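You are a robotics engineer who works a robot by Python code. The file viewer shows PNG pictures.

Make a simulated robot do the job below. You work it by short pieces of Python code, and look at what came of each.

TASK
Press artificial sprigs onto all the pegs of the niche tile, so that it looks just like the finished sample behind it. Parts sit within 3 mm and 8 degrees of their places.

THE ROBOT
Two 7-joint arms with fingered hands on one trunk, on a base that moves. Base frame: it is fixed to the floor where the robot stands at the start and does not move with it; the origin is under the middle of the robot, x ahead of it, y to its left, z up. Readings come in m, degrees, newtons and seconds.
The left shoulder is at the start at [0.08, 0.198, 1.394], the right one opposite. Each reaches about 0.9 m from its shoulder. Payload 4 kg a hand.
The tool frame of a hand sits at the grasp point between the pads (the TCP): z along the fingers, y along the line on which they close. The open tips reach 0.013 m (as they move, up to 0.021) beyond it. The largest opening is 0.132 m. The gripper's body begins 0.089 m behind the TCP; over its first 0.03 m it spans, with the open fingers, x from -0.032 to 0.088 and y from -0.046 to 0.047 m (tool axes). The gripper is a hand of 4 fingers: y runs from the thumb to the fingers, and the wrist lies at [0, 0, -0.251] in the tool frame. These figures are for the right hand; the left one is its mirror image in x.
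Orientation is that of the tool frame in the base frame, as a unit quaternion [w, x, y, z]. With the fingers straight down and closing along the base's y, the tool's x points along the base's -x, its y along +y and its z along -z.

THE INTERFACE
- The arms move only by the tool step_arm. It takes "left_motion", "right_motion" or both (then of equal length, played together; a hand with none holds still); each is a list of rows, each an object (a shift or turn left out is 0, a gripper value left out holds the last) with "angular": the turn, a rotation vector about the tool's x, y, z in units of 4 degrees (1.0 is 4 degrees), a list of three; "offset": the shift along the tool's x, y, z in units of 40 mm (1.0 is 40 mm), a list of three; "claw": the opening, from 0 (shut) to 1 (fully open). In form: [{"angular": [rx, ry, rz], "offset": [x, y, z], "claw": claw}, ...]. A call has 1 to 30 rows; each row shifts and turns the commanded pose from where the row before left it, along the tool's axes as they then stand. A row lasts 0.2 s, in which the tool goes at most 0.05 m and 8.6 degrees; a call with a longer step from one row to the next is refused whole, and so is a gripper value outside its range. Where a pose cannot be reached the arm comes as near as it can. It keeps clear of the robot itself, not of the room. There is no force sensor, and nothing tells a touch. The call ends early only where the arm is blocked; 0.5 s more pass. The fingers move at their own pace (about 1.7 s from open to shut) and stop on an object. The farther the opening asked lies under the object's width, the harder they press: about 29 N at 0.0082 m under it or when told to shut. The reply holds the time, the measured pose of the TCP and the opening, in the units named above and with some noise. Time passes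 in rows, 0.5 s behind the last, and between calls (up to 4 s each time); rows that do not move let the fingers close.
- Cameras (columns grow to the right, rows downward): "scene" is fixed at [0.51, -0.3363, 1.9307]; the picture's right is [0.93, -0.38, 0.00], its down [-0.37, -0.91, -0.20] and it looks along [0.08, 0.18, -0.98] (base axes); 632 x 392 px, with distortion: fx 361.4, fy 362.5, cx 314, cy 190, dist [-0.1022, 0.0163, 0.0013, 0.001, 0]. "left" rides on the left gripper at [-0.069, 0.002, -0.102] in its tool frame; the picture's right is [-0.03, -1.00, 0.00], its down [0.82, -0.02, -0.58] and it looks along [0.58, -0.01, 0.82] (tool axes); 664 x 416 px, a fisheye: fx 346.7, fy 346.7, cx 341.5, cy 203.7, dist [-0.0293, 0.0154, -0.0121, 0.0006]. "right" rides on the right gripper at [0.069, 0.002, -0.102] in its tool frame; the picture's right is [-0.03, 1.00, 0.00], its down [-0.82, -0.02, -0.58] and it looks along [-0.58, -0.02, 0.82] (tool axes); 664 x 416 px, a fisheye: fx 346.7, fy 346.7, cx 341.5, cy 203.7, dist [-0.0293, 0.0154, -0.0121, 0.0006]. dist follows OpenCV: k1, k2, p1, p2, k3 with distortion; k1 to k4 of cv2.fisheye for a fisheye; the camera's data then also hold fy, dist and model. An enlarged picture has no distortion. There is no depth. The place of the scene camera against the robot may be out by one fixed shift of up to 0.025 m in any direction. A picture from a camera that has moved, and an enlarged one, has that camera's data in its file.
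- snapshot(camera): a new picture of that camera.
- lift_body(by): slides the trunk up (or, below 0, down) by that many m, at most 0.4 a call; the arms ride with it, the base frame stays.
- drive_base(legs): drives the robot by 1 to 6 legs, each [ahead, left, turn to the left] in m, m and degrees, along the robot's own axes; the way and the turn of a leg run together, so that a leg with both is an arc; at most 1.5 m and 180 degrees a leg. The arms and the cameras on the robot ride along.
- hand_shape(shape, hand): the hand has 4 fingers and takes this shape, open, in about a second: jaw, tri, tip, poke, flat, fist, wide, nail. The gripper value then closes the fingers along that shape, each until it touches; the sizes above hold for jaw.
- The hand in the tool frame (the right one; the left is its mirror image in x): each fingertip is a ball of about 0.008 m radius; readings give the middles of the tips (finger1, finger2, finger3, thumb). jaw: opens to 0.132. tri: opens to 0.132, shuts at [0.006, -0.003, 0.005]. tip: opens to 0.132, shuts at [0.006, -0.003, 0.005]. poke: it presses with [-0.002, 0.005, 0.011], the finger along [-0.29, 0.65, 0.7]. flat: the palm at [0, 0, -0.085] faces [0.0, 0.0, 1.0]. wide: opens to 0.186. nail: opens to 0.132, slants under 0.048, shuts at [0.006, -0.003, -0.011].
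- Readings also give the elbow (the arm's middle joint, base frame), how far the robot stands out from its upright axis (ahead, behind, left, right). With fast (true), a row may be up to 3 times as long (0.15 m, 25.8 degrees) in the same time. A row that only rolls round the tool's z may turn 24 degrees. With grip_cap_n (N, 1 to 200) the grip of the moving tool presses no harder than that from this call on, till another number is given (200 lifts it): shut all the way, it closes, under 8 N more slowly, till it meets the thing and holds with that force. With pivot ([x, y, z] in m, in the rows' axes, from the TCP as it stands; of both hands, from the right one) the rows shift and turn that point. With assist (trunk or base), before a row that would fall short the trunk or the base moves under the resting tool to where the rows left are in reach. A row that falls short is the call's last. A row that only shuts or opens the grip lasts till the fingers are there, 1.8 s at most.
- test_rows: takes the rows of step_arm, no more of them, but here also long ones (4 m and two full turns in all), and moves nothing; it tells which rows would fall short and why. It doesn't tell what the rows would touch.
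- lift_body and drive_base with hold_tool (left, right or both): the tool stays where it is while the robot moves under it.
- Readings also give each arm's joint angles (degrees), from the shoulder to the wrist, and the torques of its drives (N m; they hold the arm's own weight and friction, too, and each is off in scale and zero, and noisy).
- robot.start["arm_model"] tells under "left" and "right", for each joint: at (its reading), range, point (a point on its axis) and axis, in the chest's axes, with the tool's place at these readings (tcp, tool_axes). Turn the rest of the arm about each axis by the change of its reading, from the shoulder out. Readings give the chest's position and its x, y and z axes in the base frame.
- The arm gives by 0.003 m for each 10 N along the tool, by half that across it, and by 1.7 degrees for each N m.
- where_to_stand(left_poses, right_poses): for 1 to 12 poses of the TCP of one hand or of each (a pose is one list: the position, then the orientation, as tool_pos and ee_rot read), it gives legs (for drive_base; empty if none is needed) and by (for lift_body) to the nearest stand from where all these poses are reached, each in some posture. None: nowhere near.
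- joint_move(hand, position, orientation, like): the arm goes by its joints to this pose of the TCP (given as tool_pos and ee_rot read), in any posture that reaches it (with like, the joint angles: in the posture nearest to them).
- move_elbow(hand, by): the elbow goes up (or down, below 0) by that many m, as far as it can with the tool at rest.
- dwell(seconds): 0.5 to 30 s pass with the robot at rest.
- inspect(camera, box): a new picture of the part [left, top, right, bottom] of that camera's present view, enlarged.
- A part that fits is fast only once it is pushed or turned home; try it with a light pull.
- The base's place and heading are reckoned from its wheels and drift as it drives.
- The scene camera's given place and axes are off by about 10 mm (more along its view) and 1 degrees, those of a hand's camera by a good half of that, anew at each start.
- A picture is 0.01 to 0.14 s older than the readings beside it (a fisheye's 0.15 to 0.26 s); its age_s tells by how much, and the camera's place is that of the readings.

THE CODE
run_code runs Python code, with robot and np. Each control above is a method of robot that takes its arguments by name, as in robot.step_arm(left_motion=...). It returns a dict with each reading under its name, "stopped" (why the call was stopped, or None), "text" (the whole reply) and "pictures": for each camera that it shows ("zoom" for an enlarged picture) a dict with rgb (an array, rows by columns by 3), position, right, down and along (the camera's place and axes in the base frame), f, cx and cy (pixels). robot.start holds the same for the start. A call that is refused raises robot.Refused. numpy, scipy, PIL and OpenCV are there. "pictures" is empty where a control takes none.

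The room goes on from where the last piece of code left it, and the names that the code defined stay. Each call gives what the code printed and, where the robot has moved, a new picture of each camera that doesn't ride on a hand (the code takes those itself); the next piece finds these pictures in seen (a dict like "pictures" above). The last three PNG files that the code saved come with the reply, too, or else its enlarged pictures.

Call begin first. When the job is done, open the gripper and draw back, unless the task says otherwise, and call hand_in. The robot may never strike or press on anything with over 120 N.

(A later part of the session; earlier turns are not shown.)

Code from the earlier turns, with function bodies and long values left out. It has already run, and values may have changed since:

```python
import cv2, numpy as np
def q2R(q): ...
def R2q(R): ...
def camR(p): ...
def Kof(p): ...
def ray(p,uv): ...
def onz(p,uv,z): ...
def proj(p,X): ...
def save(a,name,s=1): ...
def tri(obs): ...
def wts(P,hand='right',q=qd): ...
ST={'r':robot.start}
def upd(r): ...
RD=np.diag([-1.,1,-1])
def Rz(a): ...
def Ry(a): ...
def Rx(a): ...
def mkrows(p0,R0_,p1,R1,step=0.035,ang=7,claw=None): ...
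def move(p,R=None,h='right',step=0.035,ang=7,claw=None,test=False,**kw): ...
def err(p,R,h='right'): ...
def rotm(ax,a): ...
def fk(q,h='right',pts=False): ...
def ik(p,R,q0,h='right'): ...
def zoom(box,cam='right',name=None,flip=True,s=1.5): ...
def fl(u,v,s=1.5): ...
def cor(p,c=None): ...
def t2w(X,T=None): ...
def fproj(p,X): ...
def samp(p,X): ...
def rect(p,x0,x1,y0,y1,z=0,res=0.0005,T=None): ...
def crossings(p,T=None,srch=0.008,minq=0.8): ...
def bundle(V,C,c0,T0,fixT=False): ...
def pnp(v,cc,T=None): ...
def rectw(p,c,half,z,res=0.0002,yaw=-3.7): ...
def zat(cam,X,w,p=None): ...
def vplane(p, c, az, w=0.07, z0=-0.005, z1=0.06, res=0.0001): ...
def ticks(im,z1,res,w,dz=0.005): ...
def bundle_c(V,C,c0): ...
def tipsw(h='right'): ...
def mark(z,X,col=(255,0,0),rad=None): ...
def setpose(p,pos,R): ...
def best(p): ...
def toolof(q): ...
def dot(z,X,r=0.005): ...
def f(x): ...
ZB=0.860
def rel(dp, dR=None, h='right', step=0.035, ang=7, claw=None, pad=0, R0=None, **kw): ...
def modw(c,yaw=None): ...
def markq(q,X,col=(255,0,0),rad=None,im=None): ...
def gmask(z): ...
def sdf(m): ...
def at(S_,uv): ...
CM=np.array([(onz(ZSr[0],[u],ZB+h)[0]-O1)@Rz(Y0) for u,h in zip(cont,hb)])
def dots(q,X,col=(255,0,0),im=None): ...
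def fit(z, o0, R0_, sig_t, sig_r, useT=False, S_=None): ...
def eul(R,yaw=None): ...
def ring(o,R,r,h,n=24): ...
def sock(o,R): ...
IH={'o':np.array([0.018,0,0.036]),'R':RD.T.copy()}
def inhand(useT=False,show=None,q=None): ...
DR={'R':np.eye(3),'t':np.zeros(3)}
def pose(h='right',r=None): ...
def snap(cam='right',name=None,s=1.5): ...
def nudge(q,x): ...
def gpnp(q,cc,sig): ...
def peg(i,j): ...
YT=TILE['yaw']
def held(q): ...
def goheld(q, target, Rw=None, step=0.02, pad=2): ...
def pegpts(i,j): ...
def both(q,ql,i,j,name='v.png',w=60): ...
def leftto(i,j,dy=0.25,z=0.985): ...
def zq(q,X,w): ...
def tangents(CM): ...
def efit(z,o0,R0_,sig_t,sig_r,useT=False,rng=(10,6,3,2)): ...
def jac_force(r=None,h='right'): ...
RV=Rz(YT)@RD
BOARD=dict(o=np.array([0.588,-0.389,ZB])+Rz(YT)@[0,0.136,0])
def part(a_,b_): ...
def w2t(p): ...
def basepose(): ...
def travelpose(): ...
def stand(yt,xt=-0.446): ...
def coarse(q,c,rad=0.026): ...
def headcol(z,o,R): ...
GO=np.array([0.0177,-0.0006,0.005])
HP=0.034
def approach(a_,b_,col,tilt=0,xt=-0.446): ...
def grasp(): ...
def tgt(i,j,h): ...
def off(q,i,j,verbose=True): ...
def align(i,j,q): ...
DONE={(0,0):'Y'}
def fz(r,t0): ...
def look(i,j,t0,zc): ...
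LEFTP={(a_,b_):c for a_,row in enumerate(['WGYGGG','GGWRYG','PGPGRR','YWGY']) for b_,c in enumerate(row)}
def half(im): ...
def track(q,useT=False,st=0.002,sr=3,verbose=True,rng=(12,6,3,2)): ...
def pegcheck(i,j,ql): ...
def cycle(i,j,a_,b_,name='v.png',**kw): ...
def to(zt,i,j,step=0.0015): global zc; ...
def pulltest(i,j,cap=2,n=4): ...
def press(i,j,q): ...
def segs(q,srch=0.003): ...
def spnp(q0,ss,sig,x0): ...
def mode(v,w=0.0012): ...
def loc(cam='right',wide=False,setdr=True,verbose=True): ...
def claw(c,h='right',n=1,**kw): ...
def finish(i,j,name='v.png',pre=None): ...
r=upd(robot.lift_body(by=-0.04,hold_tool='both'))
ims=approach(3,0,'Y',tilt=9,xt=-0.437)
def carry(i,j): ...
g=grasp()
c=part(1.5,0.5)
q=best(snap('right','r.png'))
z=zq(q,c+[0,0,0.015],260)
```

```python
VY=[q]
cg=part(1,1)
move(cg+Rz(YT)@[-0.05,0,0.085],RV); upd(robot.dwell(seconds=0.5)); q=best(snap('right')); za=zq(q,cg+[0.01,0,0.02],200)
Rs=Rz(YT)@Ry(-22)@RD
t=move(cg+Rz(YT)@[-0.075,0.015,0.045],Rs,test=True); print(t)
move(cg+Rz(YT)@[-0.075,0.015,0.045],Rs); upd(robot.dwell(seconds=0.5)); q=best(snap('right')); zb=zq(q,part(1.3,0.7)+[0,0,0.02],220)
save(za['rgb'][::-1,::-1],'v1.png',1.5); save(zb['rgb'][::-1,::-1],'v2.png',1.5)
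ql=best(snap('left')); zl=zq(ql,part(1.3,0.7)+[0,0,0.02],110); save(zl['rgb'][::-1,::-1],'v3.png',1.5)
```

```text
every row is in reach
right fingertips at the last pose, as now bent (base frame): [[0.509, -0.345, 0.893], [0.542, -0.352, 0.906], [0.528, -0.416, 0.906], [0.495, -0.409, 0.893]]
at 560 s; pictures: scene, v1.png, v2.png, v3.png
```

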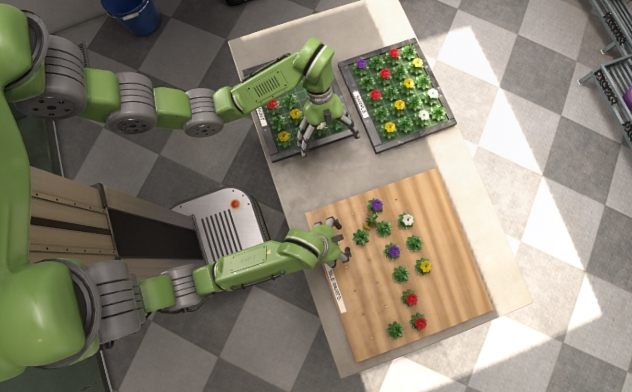

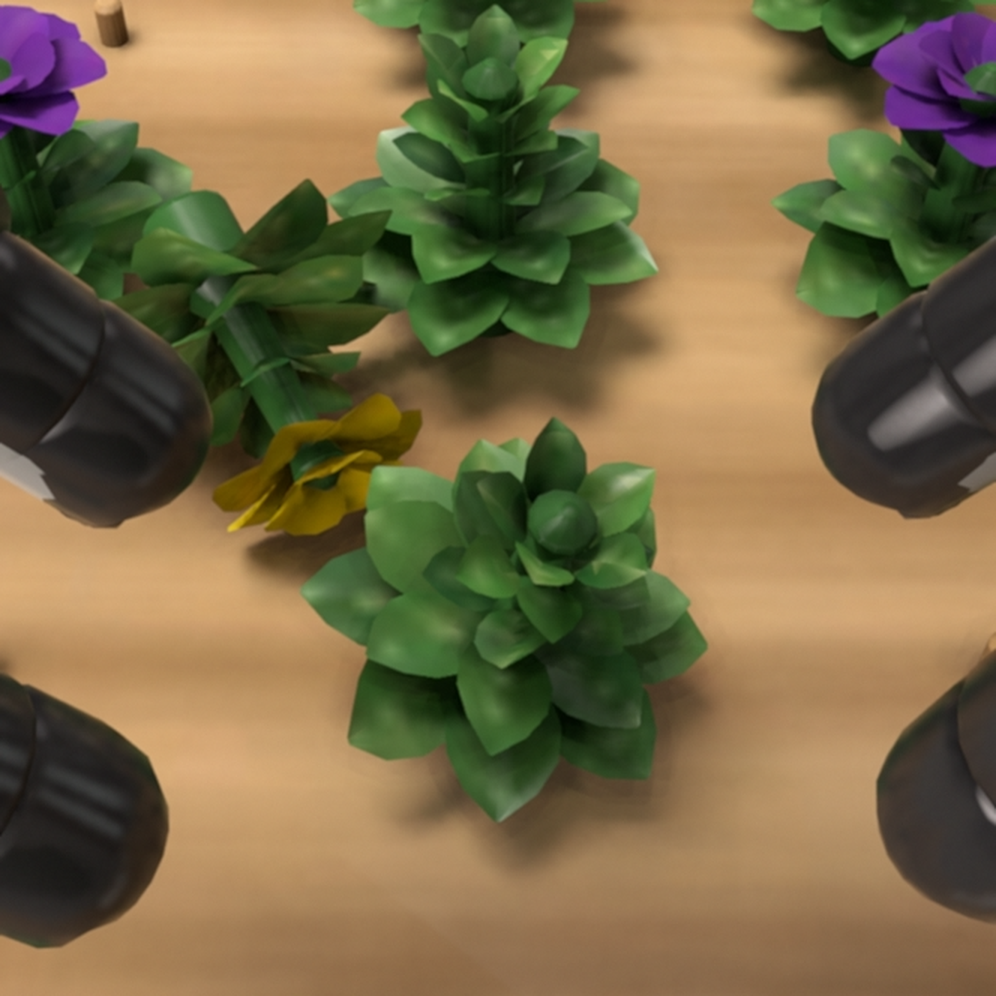

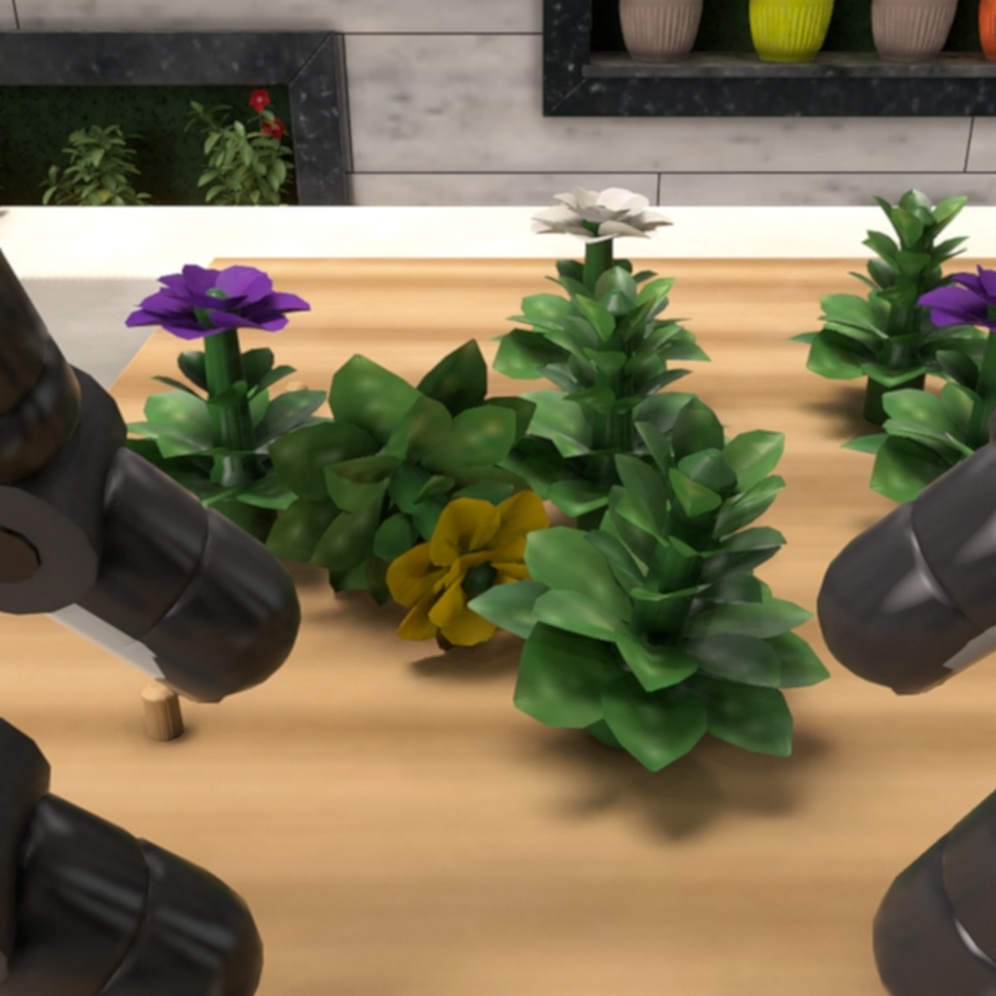

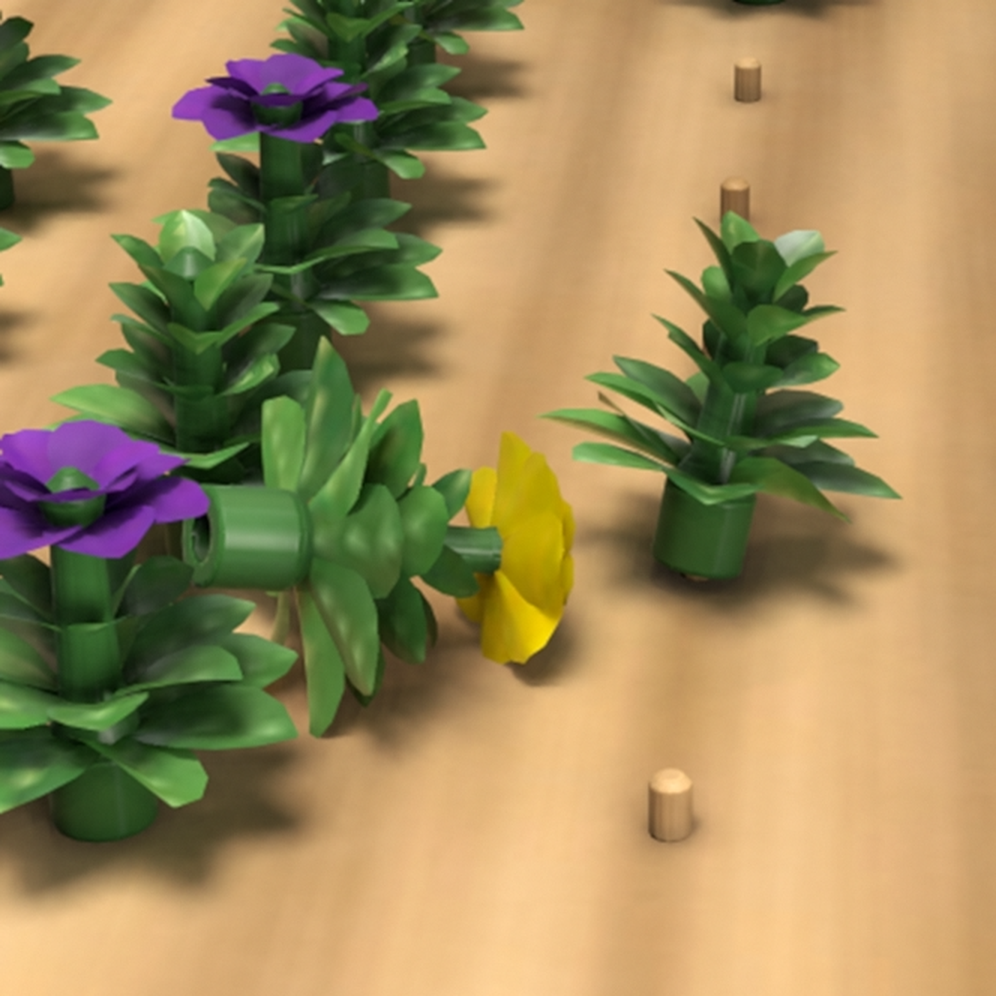

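```python
def stand(yt,xt=-0.446,turn=0):
    assert pose()[0][2]>0.97 and pose('left')[0][2]>0.97
    p,h=basepose()
    if abs(h-YT)>3: upd(robot.drive_base(legs=[[0.,0.,float(YT-h)]])); p,h=basepose()
    sh=Rz(turn)@[0.08,-0.196,0]; tg=t2w([xt,yt-sh[1],0])[0]; dh=YT-h; d=Rz(-dh/2)@Rz(-h)@(tg-p)
    r=upd(robot.drive_base(legs=[[float(d[0]),float(d[1]),float(dh)]]+([[0.,0.,float(turn)]] if turn else [])))
    p,h=basepose(); print('base',w2t(p)[:2].round(3),round(h-YT,1),'chest',r['chest position'][2])
def settle(hp,rng=(24,6,3,2)):
    for it in range(5):
        q=best(snap('right')); z,fr=track(q,False,0.003,1.0,verbose=False,rng=rng); tp,tR=toolof(q); o,R=held(q)
        d=o+R@[0,0,hp]-(tp+tR@GO); print('  pinch off',(Rz(-YT)@d*1000).round(2),'fit %.2f'%fr)
        if fr<0.6: save(dots(z,o+CM@R.T)[::-1,::-1],'v.png'); raise RuntimeError('lost the sprig')
        if np.abs(d[:2]).max()<0.0006 and abs(d[2])<0.0011 or it==4: break
        rel(d*(0.85 if it==0 else 0.6),step=0.005,pad=1,R0=tR)
    return dots(z,o+CM@R.T)[::-1,::-1]
def approach(a_,b_,col,turn=0,xt=-0.446):
    global HP
    HP=0.0335 if col=='G' else 0.0305; Rg=RV
    travelpose(); c=part(a_,b_); stand(w2t(c)[1],xt,turn)
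    claw(0.037/0.132,grip_cap_n=15)
    move(c+Rz(YT)@[-0.04,0,0.085]-Rg@GO,Rg,step=0.03); upd(robot.dwell(seconds=0.5))
    q=best(snap('right')); sc,o=coarse(q,c); z=zq(q,o+[0,0,0.022],150)
    o,R,m,fr=efit(z,o,Rz(YT),[.003,.003,.0008],[1,1,3]); n,rgb=headcol(z,o,R)
    print('found',n,rgb.round(),'score %.2f'%sc,'shift',((o-c)*1000).round(1),'rot',eul(R,YT).round(1),'res %.2f %.2f'%(m,fr))
    im0=dots(z,o+CM@R.T)[::-1,::-1]
    if n!=col or fr<0.8 or np.abs(eul(R,YT)[:2]).max()>3: save(im0,'v.png'); raise RuntimeError('sprig not as expected')
    BOARD['o'][:2]+=(o-c)[:2]
    Rg=Rz(eul(R,YT)[2])@Rg; tp,tR=toolof(q)
    t=move(o+[0,0,0.025]-Rg@GO,Rg,test=True)
    if not t.startswith('every'): raise RuntimeError(t)
    rel(o+[0,0,0.066]-Rg@GO-tp,dR=Rg@tR.T,step=0.02,ang=4,R0=tR)
    rel([0,0,HP+0.001-0.066],step=0.008,pad=2)
    IH['R']=Rg.T@R; IH['o']=GO-IH['R']@[0,0,HP]
    return [im0,settle(HP)]
def pinchoff():
    ax=IH['R'][:,2]; p=IH['o']+ax*(0.005-IH['o'][2])/ax[2]; return (p[0]-GO[0])*1000+0.5
def grasp(tries=3):
    for k in range(tries):
        claw(0.024/0.132,grip_cap_n=6); claw(0.0,grip_cap_n=6); r=claw(0,grip_cap_n=14,n=2)
        q=best(snap('right')); track(q,False,0.002,3); e=pinchoff(); print('  tips',r['right_fingertips'][0],r['right_fingertips'][3],'axis off pinch %.1f'%e)
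        if abs(e)<2.0: break
        if k==tries-1: raise RuntimeError('pinch stays off centre')
        claw(0.034/0.132,grip_cap_n=6); IH['R']=pose()[1].T@Rz(YT); IH['o']=GO-IH['R']@[0,0,HP]; settle(HP)
    r=rel([0,0,0.012],step=0.004,pad=2)
    q=best(snap('right')); z,fr=track(q,False,0.003,5,rng=(16,6,3,2)); o,R=held(q); e=pinchoff()
    print('  height over board',round((o[2]-ZB)*1000,1),'axis off pinch %.1f'%e)
    im=dots(z,o+CM@R.T)[::-1,::-1]
    if fr<0.6 or o[2]-ZB<0.007 or abs(e)>2.6: save(im,'v.png'); raise RuntimeError('grasp doubtful')
    return im
def carry(i,j):
    rel([0,0,0.06],step=0.01); p,R=pose(); bp,h=basepose()
    # draw the hand to its usual place in front of the shoulder
    Rb=Rz(h); goal=bp+Rb@[i*0.055+0.018+0.446,-0.196,0]; goal[2]=1.0
    rel(goal-p,dR=Rz(h)@RD@R.T,step=0.018,ang=3)
    y0=basepose()[0][1]; stand(j*0.055)
    DR['t']=DR['t']+[0,0.014*(basepose()[0][1]-y0),0]   # the usual drift of a trip
    leftto(i,j)
    q=best(snap('right')); z,fr=track(q,False,0.003,5,rng=(16,6,3,2))
    if fr<0.6: save(dots(z,held(q)[0]+CM@held(q)[1].T)[::-1,::-1],'v.png'); raise RuntimeError('sprig lost on the way')
    goheld(q,tgt(i,j,0.085),Rz(YT),step=0.02)
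    q=loc(wide=True)
    if q['n']<3: raise RuntimeError('no grid')
    return q
rel([0,0,0.09],dR=RV@pose()[1].T,step=0.02)
ims=approach(3,3,'Y',turn=20,xt=-0.44); print(ST['r']['right_joint angles']); g=grasp(); del LEFTP[(3,3)]; save(np.hstack([ims[1],g]),'v.png')
```

```text
base [-0.438 -0.328] 20.0 chest 1.3729
found Y [162. 133.   8.] score 2.00 shift [-8.1 -3.2 -0.6] rot [ 0.1  0.3 -0.5] res 0.25 1.00
  pinch off [-0.95  3.06 -1.04] fit 1.00
  pinch off [0.13 0.31 0.43] fit 1.00
[20.2, 33.3, 21.3, 39.2, 142.0, 114.8, 52.1]
  track: o [18.12 -1.19 35.22] rot [ 0.   1.1 -0.5] fit 0.98
  tips [0.0187, 0.0211, 0.0053] [0.0179, -0.0185, 0.0051] axis off pinch 0.3
  track: o [17.47 -1.05 35.74] rot [-1.4  0.9 -1.9] fit 1.00
  height over board 12.7 axis off pinch -0.2
at 575 s; pictures: scene, v.png
```

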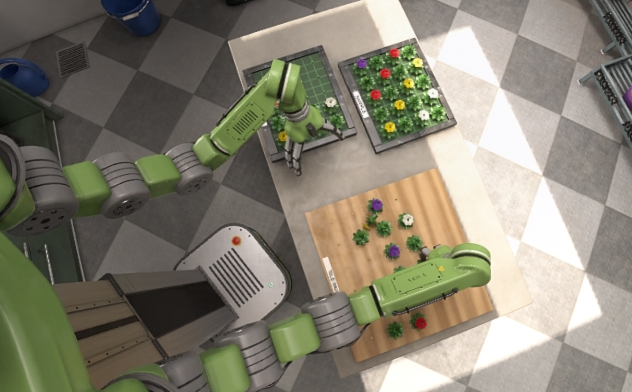

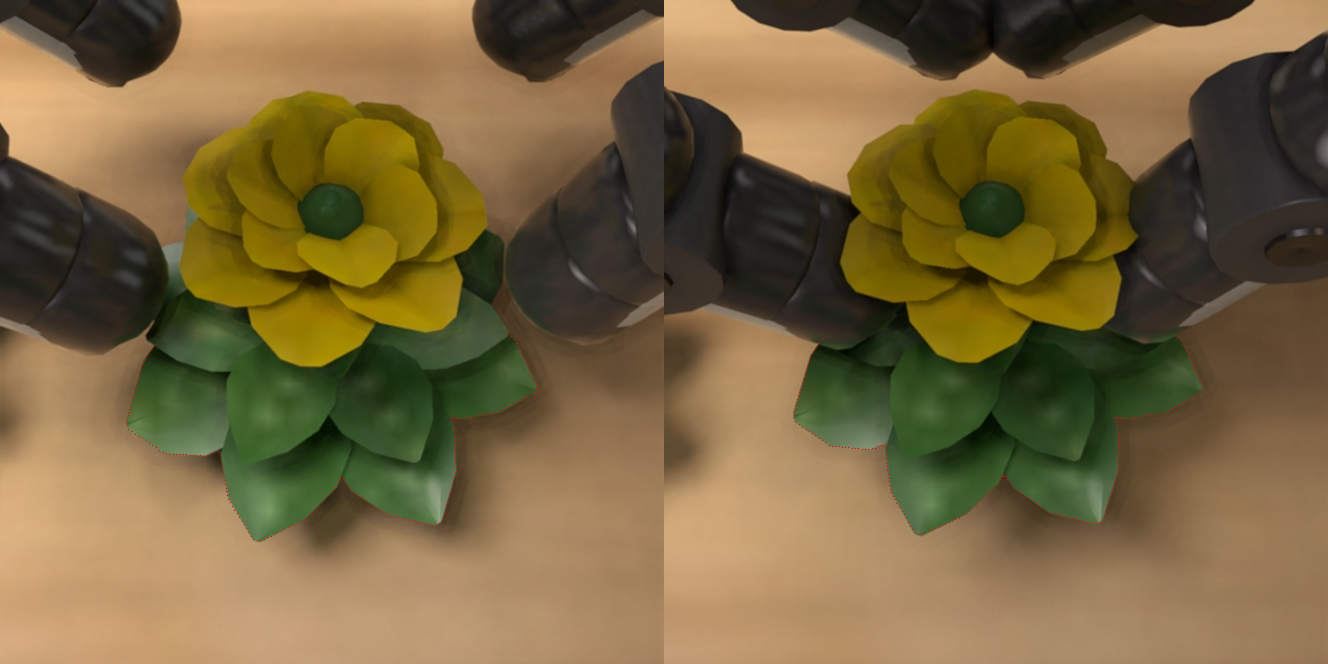

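```python
def st():
    r=ST['r']; q=best(snap('right')); track(q); print('   ',r['right_gripper_width'],r['right_fingertips'],'off %.1f'%pinchoff(),'h %.1f'%((held(q)[0][2]-ZB)*1000))
st()
upd(robot.dwell(seconds=3)); st()
rel([0,0,-0.005],step=0.005); rel([0,0,0.005],step=0.005); rel([0,0,-0.005],step=0.005); rel([0,0,0.005],step=0.005,pad=1); st()
```

```text
track: o [17.48 -1.07 35.75] rot [-1.4  1.  -2. ] fit 1.00
    0.0128 [[0.0178, 0.0182, 0.0047], [-0.0179, 0.0059, 0.0036], [-0.0178, -0.0068, 0.0042], [0.0178, -0.016, 0.0051]] off -0.2 h 12.7
  track: o [17.32 -0.97 35.29] rot [-2.4  0.8 -2.6] fit 0.99
    0.0124 [[0.0182, 0.0183, 0.0048], [-0.0179, 0.0059, 0.0036], [-0.0178, -0.0068, 0.0042], [0.0181, -0.0151, 0.0037]] off -0.3 h 13.0
  track: o [17.43 -0.77 35.27] rot [-2.2  1.  -2.8] fit 0.99
    0.0123 [[0.0182, 0.0183, 0.0048], [-0.0179, 0.0059, 0.0036], [-0.0178, -0.0068, 0.0042], [0.0181, -0.0151, 0.0037]] off -0.3 h 12.0
at 580 s; pictures: scene, 1186_zoom.png, 1189_zoom.png, 1195_zoom.png
```

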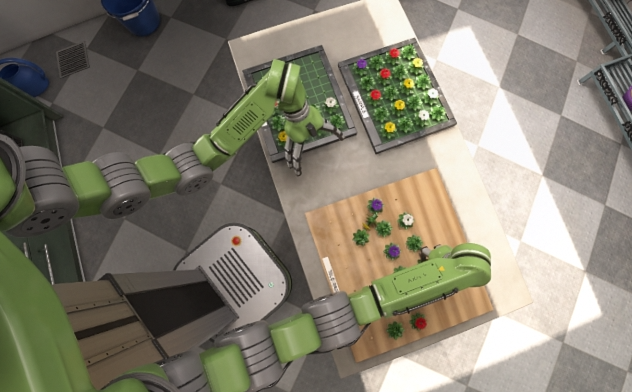

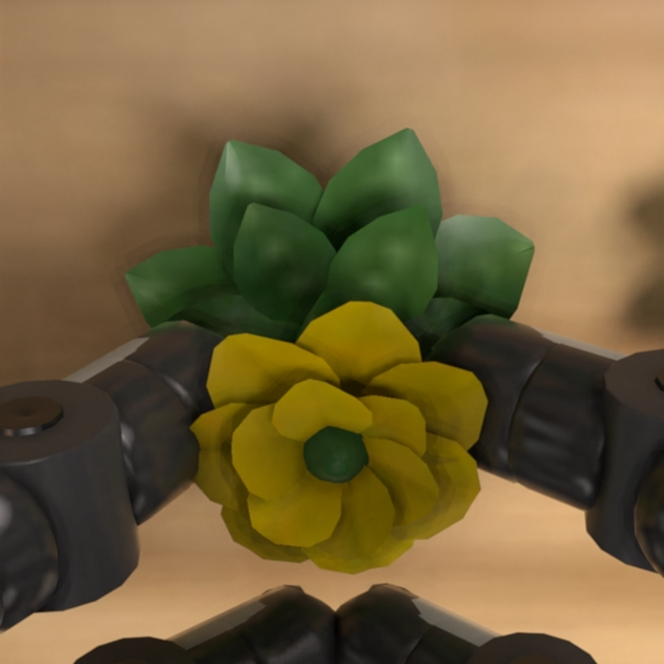

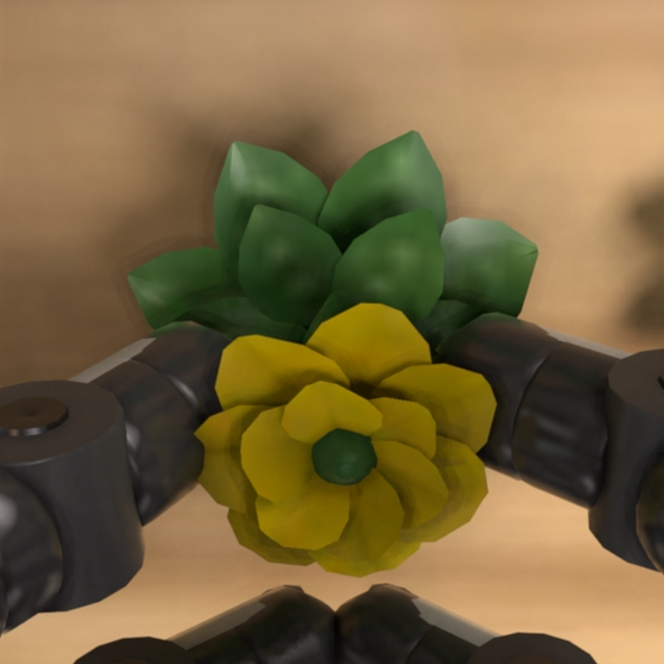

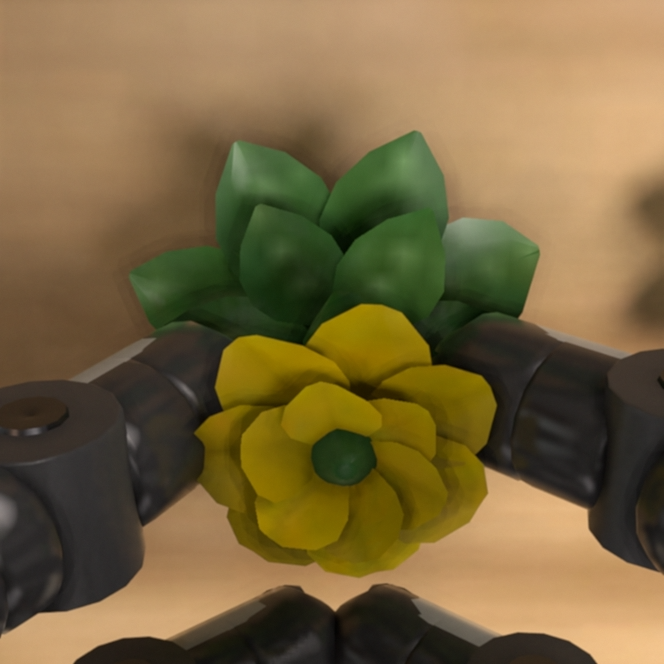

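```python
finish(2,2,'v1.png',[ims[1],g])
```

```text
base [-0.443  0.312] -0.9 chest 1.3768
  track: o [17.24 -0.88 34.85] rot [-2.1  0.8 -2.8] fit 0.95
right grid n 91 [48, 43] res 0.09 [-4.4 -5.   0.8] [ 0.12 -0.04  1.69]
  socket-peg mm [-4.43 -3.82 84.89] tilt [-0.1  0.5  1.5]
right grid n 73 [35, 38] res 0.10 [-0.1 -0.4  0.6] [0.02 0.01 0.02]
  track: o [17.28 -0.82 34.72] rot [-1.8  0.9 -2.8] fit 0.99
  socket-peg mm [ 0.77  0.1  22.28] tilt [ 0.3 -0.4  0.1]
  socket-peg mm [-0.01  0.22 12.95] tilt [0.1 0.1 0.3]
  peg seen at dx 0.3 mm, contrast 75
  cmd 7.5 sock [-0.25  0.61  8.35] tilt [ 0.2 -0.   0.2] hand [17.3 -0.8 34.7] F -0 fit 0.97 n 34
  cmd 4.0 sock [-0.21  0.37  5.09] tilt [ 0.2 -0.1  0.1] hand [17.2 -0.8 34.7] F -0 fit 0.99 n 31
  cmd -6.0 sock [-0.14  0.09 -0.  ] tilt [-0.   0.9  0. ] hand [17.7 -1.2 34.4] F 10 fit 0.99 n 35
  weak pinch tips [0.0217, 0.011, -0.0112, -0.0234]
  cmd 0.0 sock [-0.15  0.14 -0.09] tilt [0.2 1.2 0.1] hand [17.  -2.1 34. ] F 1 fit 0.93 n 32
  cmd 2.0 sock [-0.17  0.09  0.03] tilt [0.1 1.1 0.1] hand [17.1 -2.1 35.4] F -0 fit 0.97 n 32
placed (2, 2) [-0.08  0.06 -0.22] [ 0.   1.2 -0. ] fit 1.00 n 43
at 607 s; pictures: scene, v1.png
```

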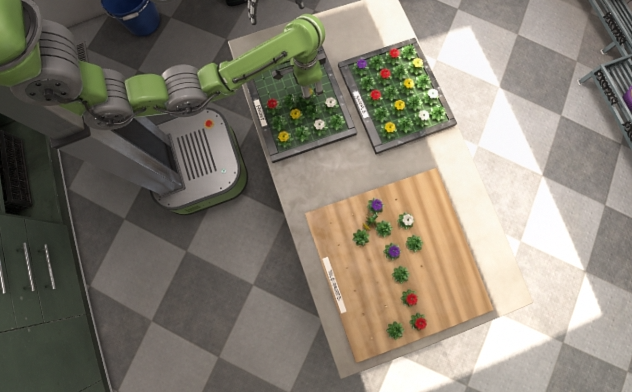

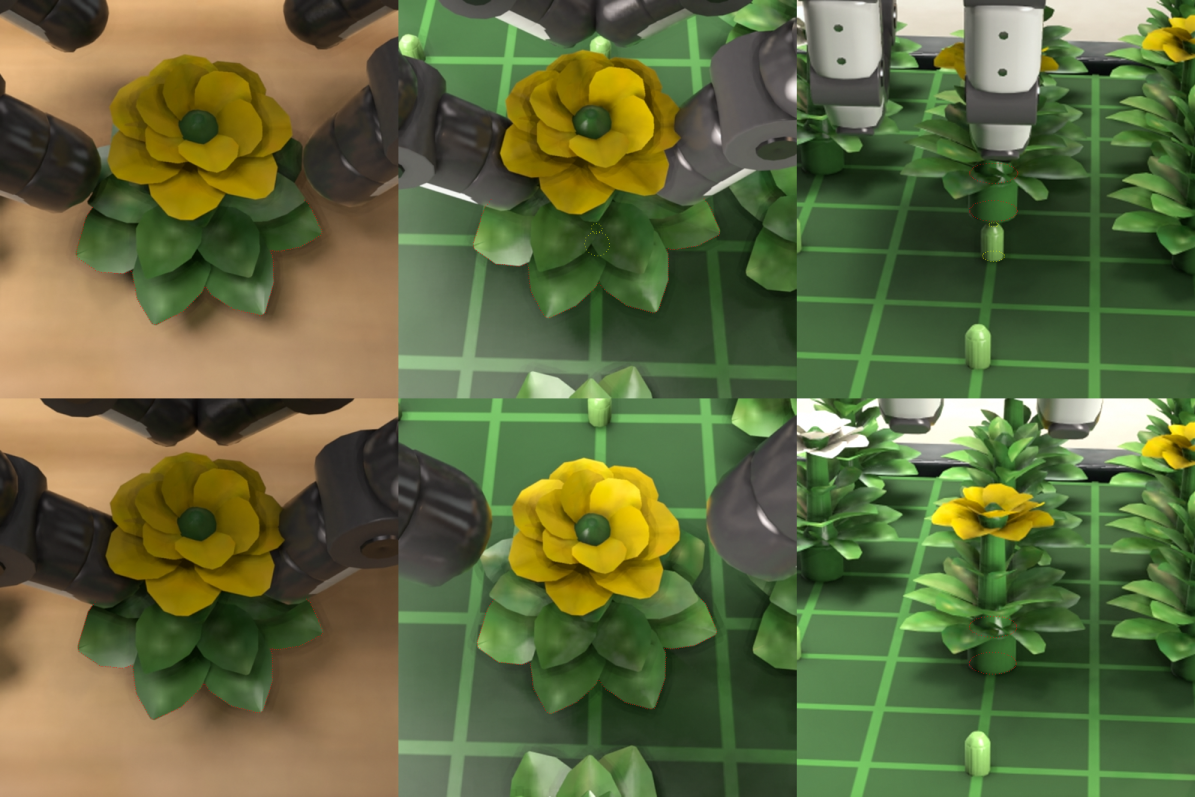

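```python
def weakpull(i,j):
    # fingers open round the seated sprig
    q=loc(verbose=False); track(q,verbose=False); dz=0.0372-IH['o'][2]
    if abs(dz)>0.0008: rel([0,0,dz],step=0.002,pad=1); IH['o'][2]+=dz
    t0=np.array(ST['r']['right_joint torques'])[1:4]
    r=claw(0,grip_cap_n=2); t=r['right_fingertips']; span=t[0][1]-t[3][1]
    if span>0.0385: r=claw(0,n=3,grip_cap_n=2); t=r['right_fingertips']; span=t[0][1]-t[3][1]
    if span>0.039: raise RuntimeError('weak pinch not on the core')
    zc=0; q,d,e,fr=look(i,j,t0,zc); h0=IH['o'][2]
    if d[2]>0.8: raise RuntimeError('rose on closing')
    for zt in (2,3,4,5,6):
        rel([0,0,(zt-zc)/1000],step=0.001,pad=1); zc=zt; q,d2,e,fr=look(i,j,t0,zc)
        if d2[2]>max(d[2],0)+0.8: raise RuntimeError('came off in the pull')
        if IH['o'][2]-h0>0.0012 or (zt>=3 and fz(ST['r'],t0)<-3.5): return True
    raise RuntimeError('pull not conclusive')
def leave(i,j):
    r=claw(0.029/0.132,grip_cap_n=6)
    rel([0,0,0.018],step=0.006); rel(Rz(YT)@[-0.015,0,0.03],step=0.015,pad=2)
    q=loc(verbose=False); z=zq(q,peg(i,j)+[0,0,0.022],150); o,R,m,fr=efit(z,tgt(i,j,0),Rz(YT),[.002]*3,[4]*3)
    print('placed',(i,j),(Rz(-YT)@(o-tgt(i,j,0))*1000).round(2),eul(R,YT).round(1),'fit %.2f n %d'%(fr,q['n']))
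    ql=loc('left',verbose=False); zl=zq(ql,peg(i,j)+[0,0,0.02],50)
    DONE[(i,j)]=headcol(z,o,R)[0]
    return np.hstack([dots(z,o+CM@R.T)[::-1,::-1],dots(zl,sock(peg(i,j),np.eye(3)))[::-1,::-1]])
def press(i,j,q):
    zc=off(q,i,j,False)[2]; t0=np.array(ST['r']['right_joint torques'])[1:4]
    def to(zt,step=0.0015):
        nonlocal zc
        rel([0,0,(zt-zc)/1000],step=step,pad=1); zc=zt; return look(i,j,t0,zc)
    def fail(m): both(q,loc('left'),i,j,w=50); raise RuntimeError(m)
    for zt in (7.5,4.0):
        if zt>zc-1: continue
        q,d,e,fr=to(zt)
        if d[2]>zt+2.5 or np.abs(e[:2]).max()>6 or np.hypot(*d[:2])>1.6 or fr<0.5: fail('socket not entering')
    q,d,e,fr=to(-6.0)
    if d[2]>0.7:
        q,d,e,fr=to(-8.0)
        if d[2]>0.7: fail('not home')
    rel([0,0,(-0.5-zc)/1000],step=0.002,pad=1)
    claw(0.026/0.132,grip_cap_n=6); weakpull(i,j)
    return leave(i,j)
def retest(i,j):
    q=loc(verbose=False); tp,tR=toolof(q); o=tgt(i,j,0)
    rel(o+[0,0,0.066]-RV@GO-tp,dR=RV@tR.T,step=0.02,ang=4,R0=tR); rel([0,0,0.032-0.066],step=0.008,pad=2)
    q=loc(verbose=False); tp,tR=toolof(q); IH['o'],IH['R']=tR.T@(o-tp),tR.T@Rz(YT); weakpull(i,j); return leave(i,j)
save(half(retest(2,2)),'v.png')
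```

```text
weak pinch tips [0.0189, 0.0083, -0.01, -0.0187]
  cmd 0.0 sock [-0.19  0.1   0.04] tilt [ 0.   1.2 -0. ] hand [18.3 -1.1 36.9] F 1 fit 0.99 n 30
  cmd 2.0 sock [-0.15  0.12  0.09] tilt [0.1 1.  0. ] hand [18.  -0.5 37.5] F -2 fit 0.99 n 33
  cmd 3.0 sock [-0.18  0.1   0.07] tilt [ 0.1  1.1 -0. ] hand [18.2 -0.5 37.5] F -4 fit 0.99 n 34
placed (2, 2) [-0.09  0.11 -0.03] [ 0.2  1.1 -0. ] fit 1.00 n 39
at 616 s; pictures: scene, v.png
```

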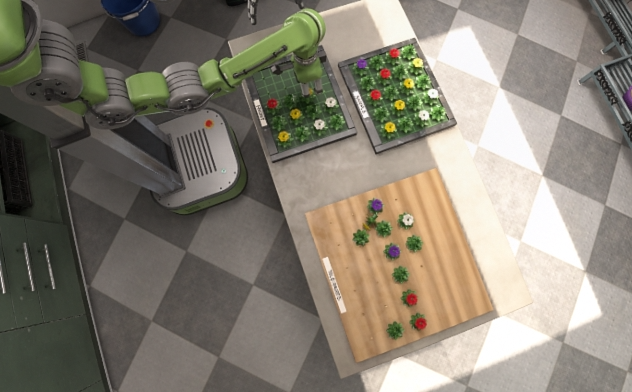

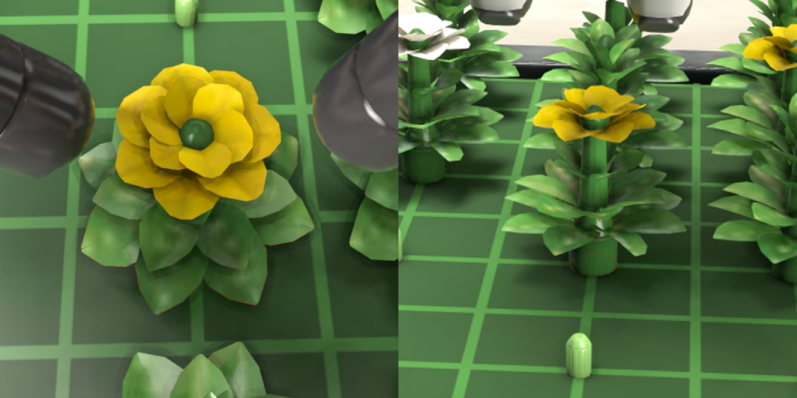

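```python
move(peg(0,2)+[0,0,0.09]-RV@GO,RV,step=0.025); leftto(0,2); im=retest(0,2); save(half(im),'v1.png')
travelpose(); c=part(1,1); stand(w2t(c)[1]); claw(0.04/0.132,grip_cap_n=15)
move(c+Rz(YT)@[-0.05,-0.005,0.085],RV); upd(robot.dwell(seconds=0.5)); q=best(snap('right')); za=zq(q,c+[0,0,0.02],170)
S_=sdf(gmask(za)); res=[]
for yw in (5,15,25):
  for dx in (-0.008,0,0.008):
    for dy in (-0.008,0,0.008):
        R0_=Rz(YT)@Rx(14)@Ry(-8)@Rz(yw); o,R,m,fr=fit(za,c+[dx,dy,0.002],R0_,[.01,.01,.003],[8,8,10],False,S_); res.append((fr,m,o,R))
res.sort(key=lambda a:-a[0]); fr,m,o,R=res[0]; o,R,m,fr=efit(za,o,R,[.005,.005,.003],[6,6,6]); print(fr,m,(o-c)*1000,eul(R,YT),Rz(-YT)@R[:,2])
save(dots(za,o+CM@R.T,im=markq(za,[o+R@[0,0,0.046]]))[::-1,::-1],'v2.png',1.3)
```

```text
weak pinch tips [0.0192, 0.0101, -0.0087, -0.0179]
  cmd 0.0 sock [0.02 0.08 0.07] tilt [0.2 0.4 0.6] hand [17.5  0.1 36.9] F -0 fit 0.97 n 24
  cmd 2.0 sock [-0.    0.09  0.07] tilt [0.2 0.6 0.6] hand [17.9  0.3 37.3] F -4 fit 0.99 n 22
  cmd 3.0 sock [-0.02  0.15  0.02] tilt [0.2 0.6 0.6] hand [18.1  0.2 37.9] F -5 fit 0.99 n 23
placed (0, 2) [-0.02  0.16  0.08] [0.3 0.7 0.6] fit 1.00 n 21
base [-0.445 -0.172] -0.3 chest 1.3842
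0.984375 0.24920235061382934 [3.424  1.557  1.3335] [ 10.0986 -12.4282  15.6178] [-0.1877 -0.201   0.9614]
at 633 s; pictures: scene, v1.png, v2.png
```

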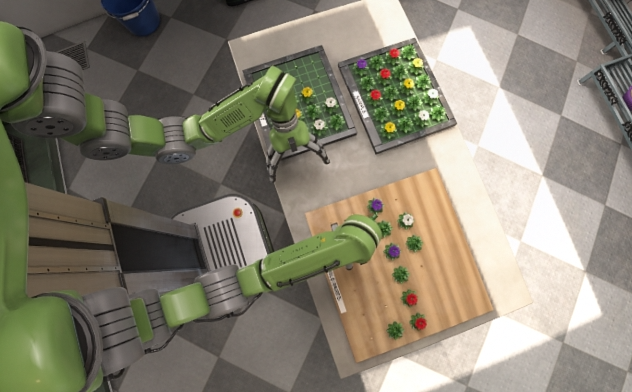

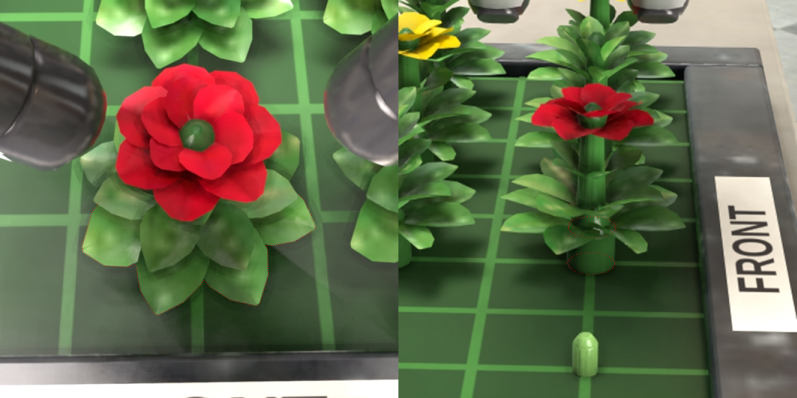

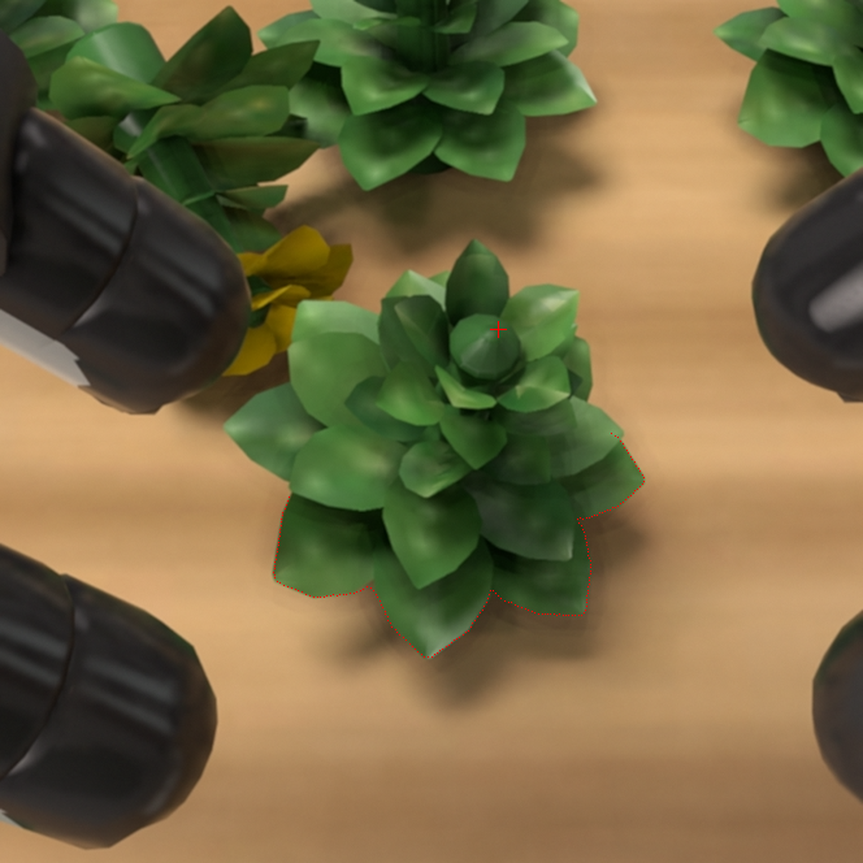

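```python
HP=0.0335; Rg=R@RD; tp,tR=toolof(q); ax=R[:,2]
print(move(o+ax*HP-Rg@GO,Rg,test=True))
rel(o+ax*0.072-Rg@GO-tp,dR=Rg@tR.T,step=0.015,ang=4,R0=tR)
rel(ax*(HP+0.001-0.072),step=0.008,pad=2)
IH['R']=Rg.T@R; IH['o']=GO-IH['R']@[0,0,HP]
im=settle(HP); save(im,'v.png',1.3)
```

```text
every row is in reach
right fingertips at the last pose, as now bent (base frame): [[0.564, -0.392, 0.898], [0.599, -0.392, 0.906], [0.602, -0.447, 0.898], [0.567, -0.447, 0.89]]
  pinch off [-0.12 -0.55 -1.81] fit 1.00
  pinch off [ 0.66  0.26 -0.12] fit 1.00
  pinch off [1.85 0.33 0.69] fit 1.00
  pinch off [-0.2   0.25  0.19] fit 1.00
at 639 s; pictures: scene, v.png
```

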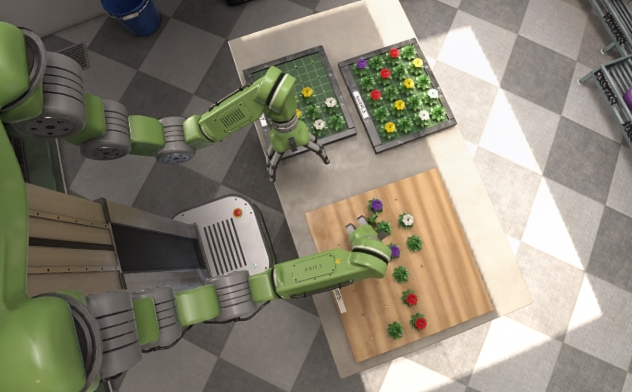

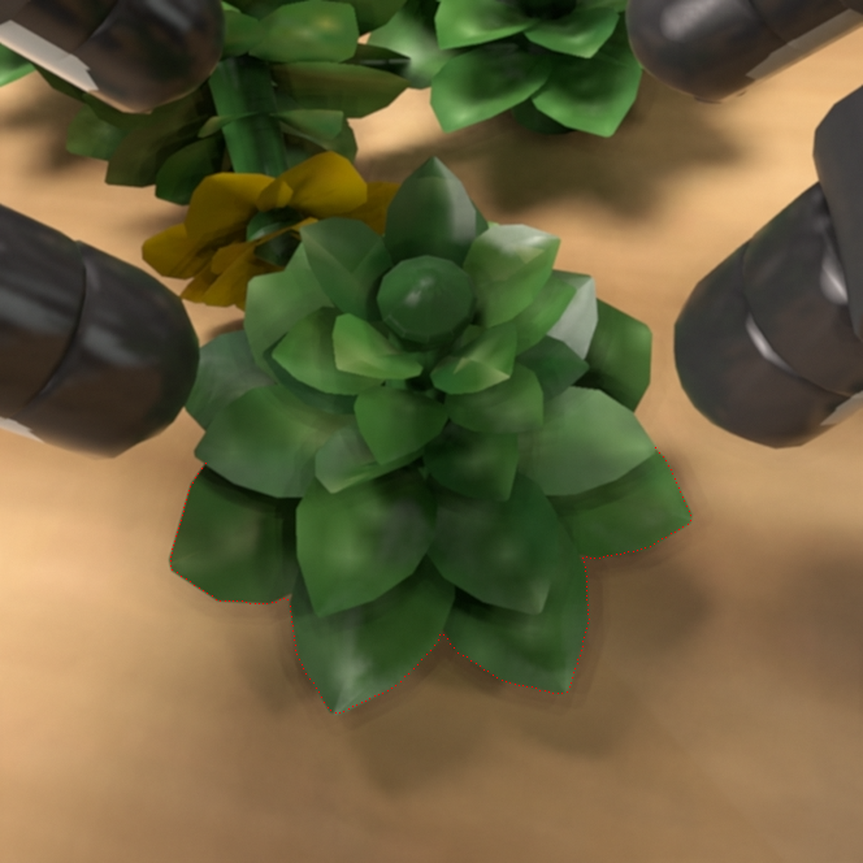

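```python
claw(0.024/0.132,grip_cap_n=6); claw(0.0,grip_cap_n=6); claw(0,grip_cap_n=14,n=2); st()
if abs(pinchoff())<2.2:
    up=(ax+[0,0,2.]); up/=np.linalg.norm(up)
    rel(up*0.006,step=0.002,pad=1); st(); rel(up*0.008,step=0.003,pad=1); st()
q=best(snap('right')); z,fr=track(q); o,R=held(q); g=dots(z,o+CM@R.T)[::-1,::-1]; save(g,'v.png',1.3)
```

```text
track: o [17.5  -1.05 37.11] rot [-0.1  1.1 -2. ] fit 1.00
    0.0117 [[0.0175, 0.0157, 0.005], [-0.0175, 0.0047, 0.0042], [-0.0184, -0.0063, 0.004], [0.018, -0.0161, 0.0049]] off -0.3 h 2.8
  track: o [17.62 -1.13 37.16] rot [-0.1  1.7 -2.1] fit 1.00
    0.0117 [[0.0175, 0.0157, 0.005], [-0.0175, 0.0047, 0.0042], [-0.0184, -0.0063, 0.004], [0.018, -0.0161, 0.0049]] off -0.5 h 8.5
  track: o [17.62 -1.12 37.16] rot [-0.1  1.7 -2. ] fit 1.00
    0.0117 [[0.0175, 0.0157, 0.005], [-0.0175, 0.0047, 0.0042], [-0.0184, -0.0063, 0.004], [0.018, -0.0161, 0.0049]] off -0.5 h 16.9
  track: o [17.62 -1.12 37.16] rot [-0.1  1.7 -2. ] fit 1.00
at 644 s; pictures: scene, v.png
```

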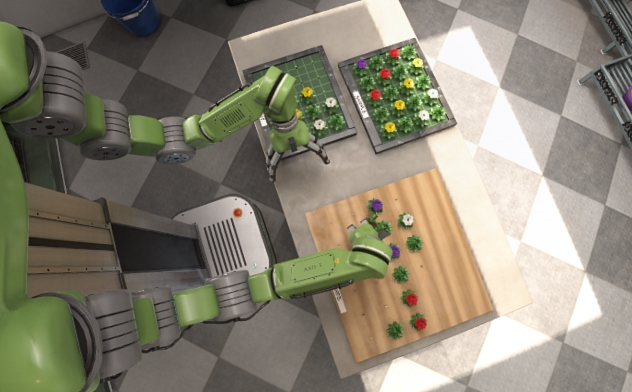

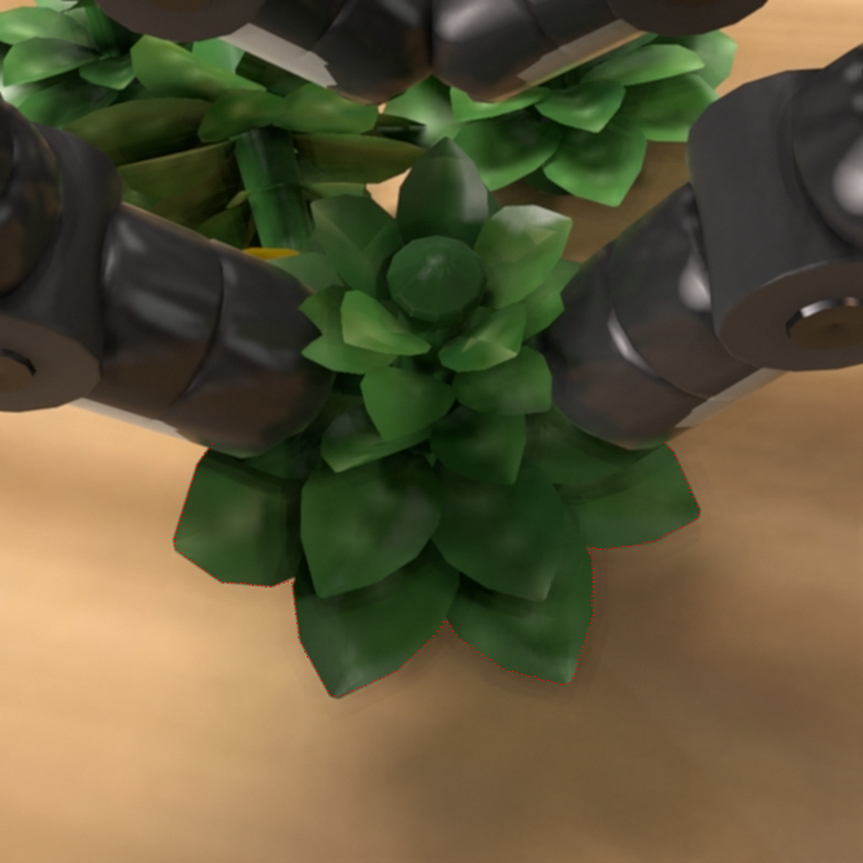

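```python
del LEFTP[(1,1)]; finish(3,2,'v1.png',[im,g]); print(LEFTP)
```

```text
base [-0.448  0.312] -0.1 chest 1.3835
  track: o [17.76 -0.31 37.56] rot [ 1.8  2.5 -2.1] fit 0.98
right grid n 69 [34, 35] res 0.11 [ 2.6  0.2 -0.9] [0.06 0.03 0.67]
  socket-peg mm [ 1.78  0.54 85.92] tilt [-0.1 -0.4  0.8]
right grid n 56 [28, 28] res 0.12 [-1.5  1.2  0.3] [ 0.03  0.05 -0.  ]
  track: o [17.76 -0.3  37.1 ] rot [ 1.7  2.2 -2.1] fit 0.99
  socket-peg mm [-0.38 -0.25 24.02] tilt [-0.3  0.  -0.2]
  socket-peg mm [ 0.29  0.8  11.24] tilt [ 0.2 -0.2 -0.1]
  socket-peg mm [ 0.37  0.13 11.73] tilt [ 0.1 -0.3 -0.1]
  peg seen at dx 0.3 mm, contrast 69
  cmd 7.5 sock [-0.59 -0.29  8.51] tilt [-0.8 -0.5 -0.2] hand [17.6 -0.5 37.1] F 0 fit 0.99 n 27
  cmd 4.0 sock [-0.2   0.17  4.65] tilt [-0.8 -0.6 -0.1] hand [17.6 -0.5 37.1] F 0 fit 0.99 n 28
  cmd -6.0 sock [-0.04  0.11 -0.08] tilt [-0.4  0.8 -0.2] hand [18.  -1.  36.4] F 10 fit 0.99 n 27
  weak pinch tips [0.02, 0.0099, -0.0097, -0.0174]
  cmd 0.0 sock [-0.19  0.14 -0.06] tilt [ 0.   1.4 -0.1] hand [17.4  0.8 37.3] F -0 fit 0.97 n 28
  cmd 2.0 sock [-0.19  0.13 -0.01] tilt [ 0.   1.4 -0.1] hand [17.4  0.7 38.5] F -3 fit 0.98 n 28
  cmd 3.0 sock [-0.09  0.12 -0.08] tilt [-0.1  1.2 -0.1] hand [17.5  0.6 38.7] F -4 fit 0.99 n 28
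placed (3, 2) [-0.14  0.07 -0.14] [ 0.1  1.2 -0.2] fit 1.00 n 29
{(1, 5): 'G', (2, 0): 'P', (2, 1): 'G', (2, 2): 'P', (2, 3): 'G', (2, 4): 'R', (2, 5): 'R', (3, 1): 'W', (3, 2): 'G'}
at 671 s; pictures: scene, v1.png
```

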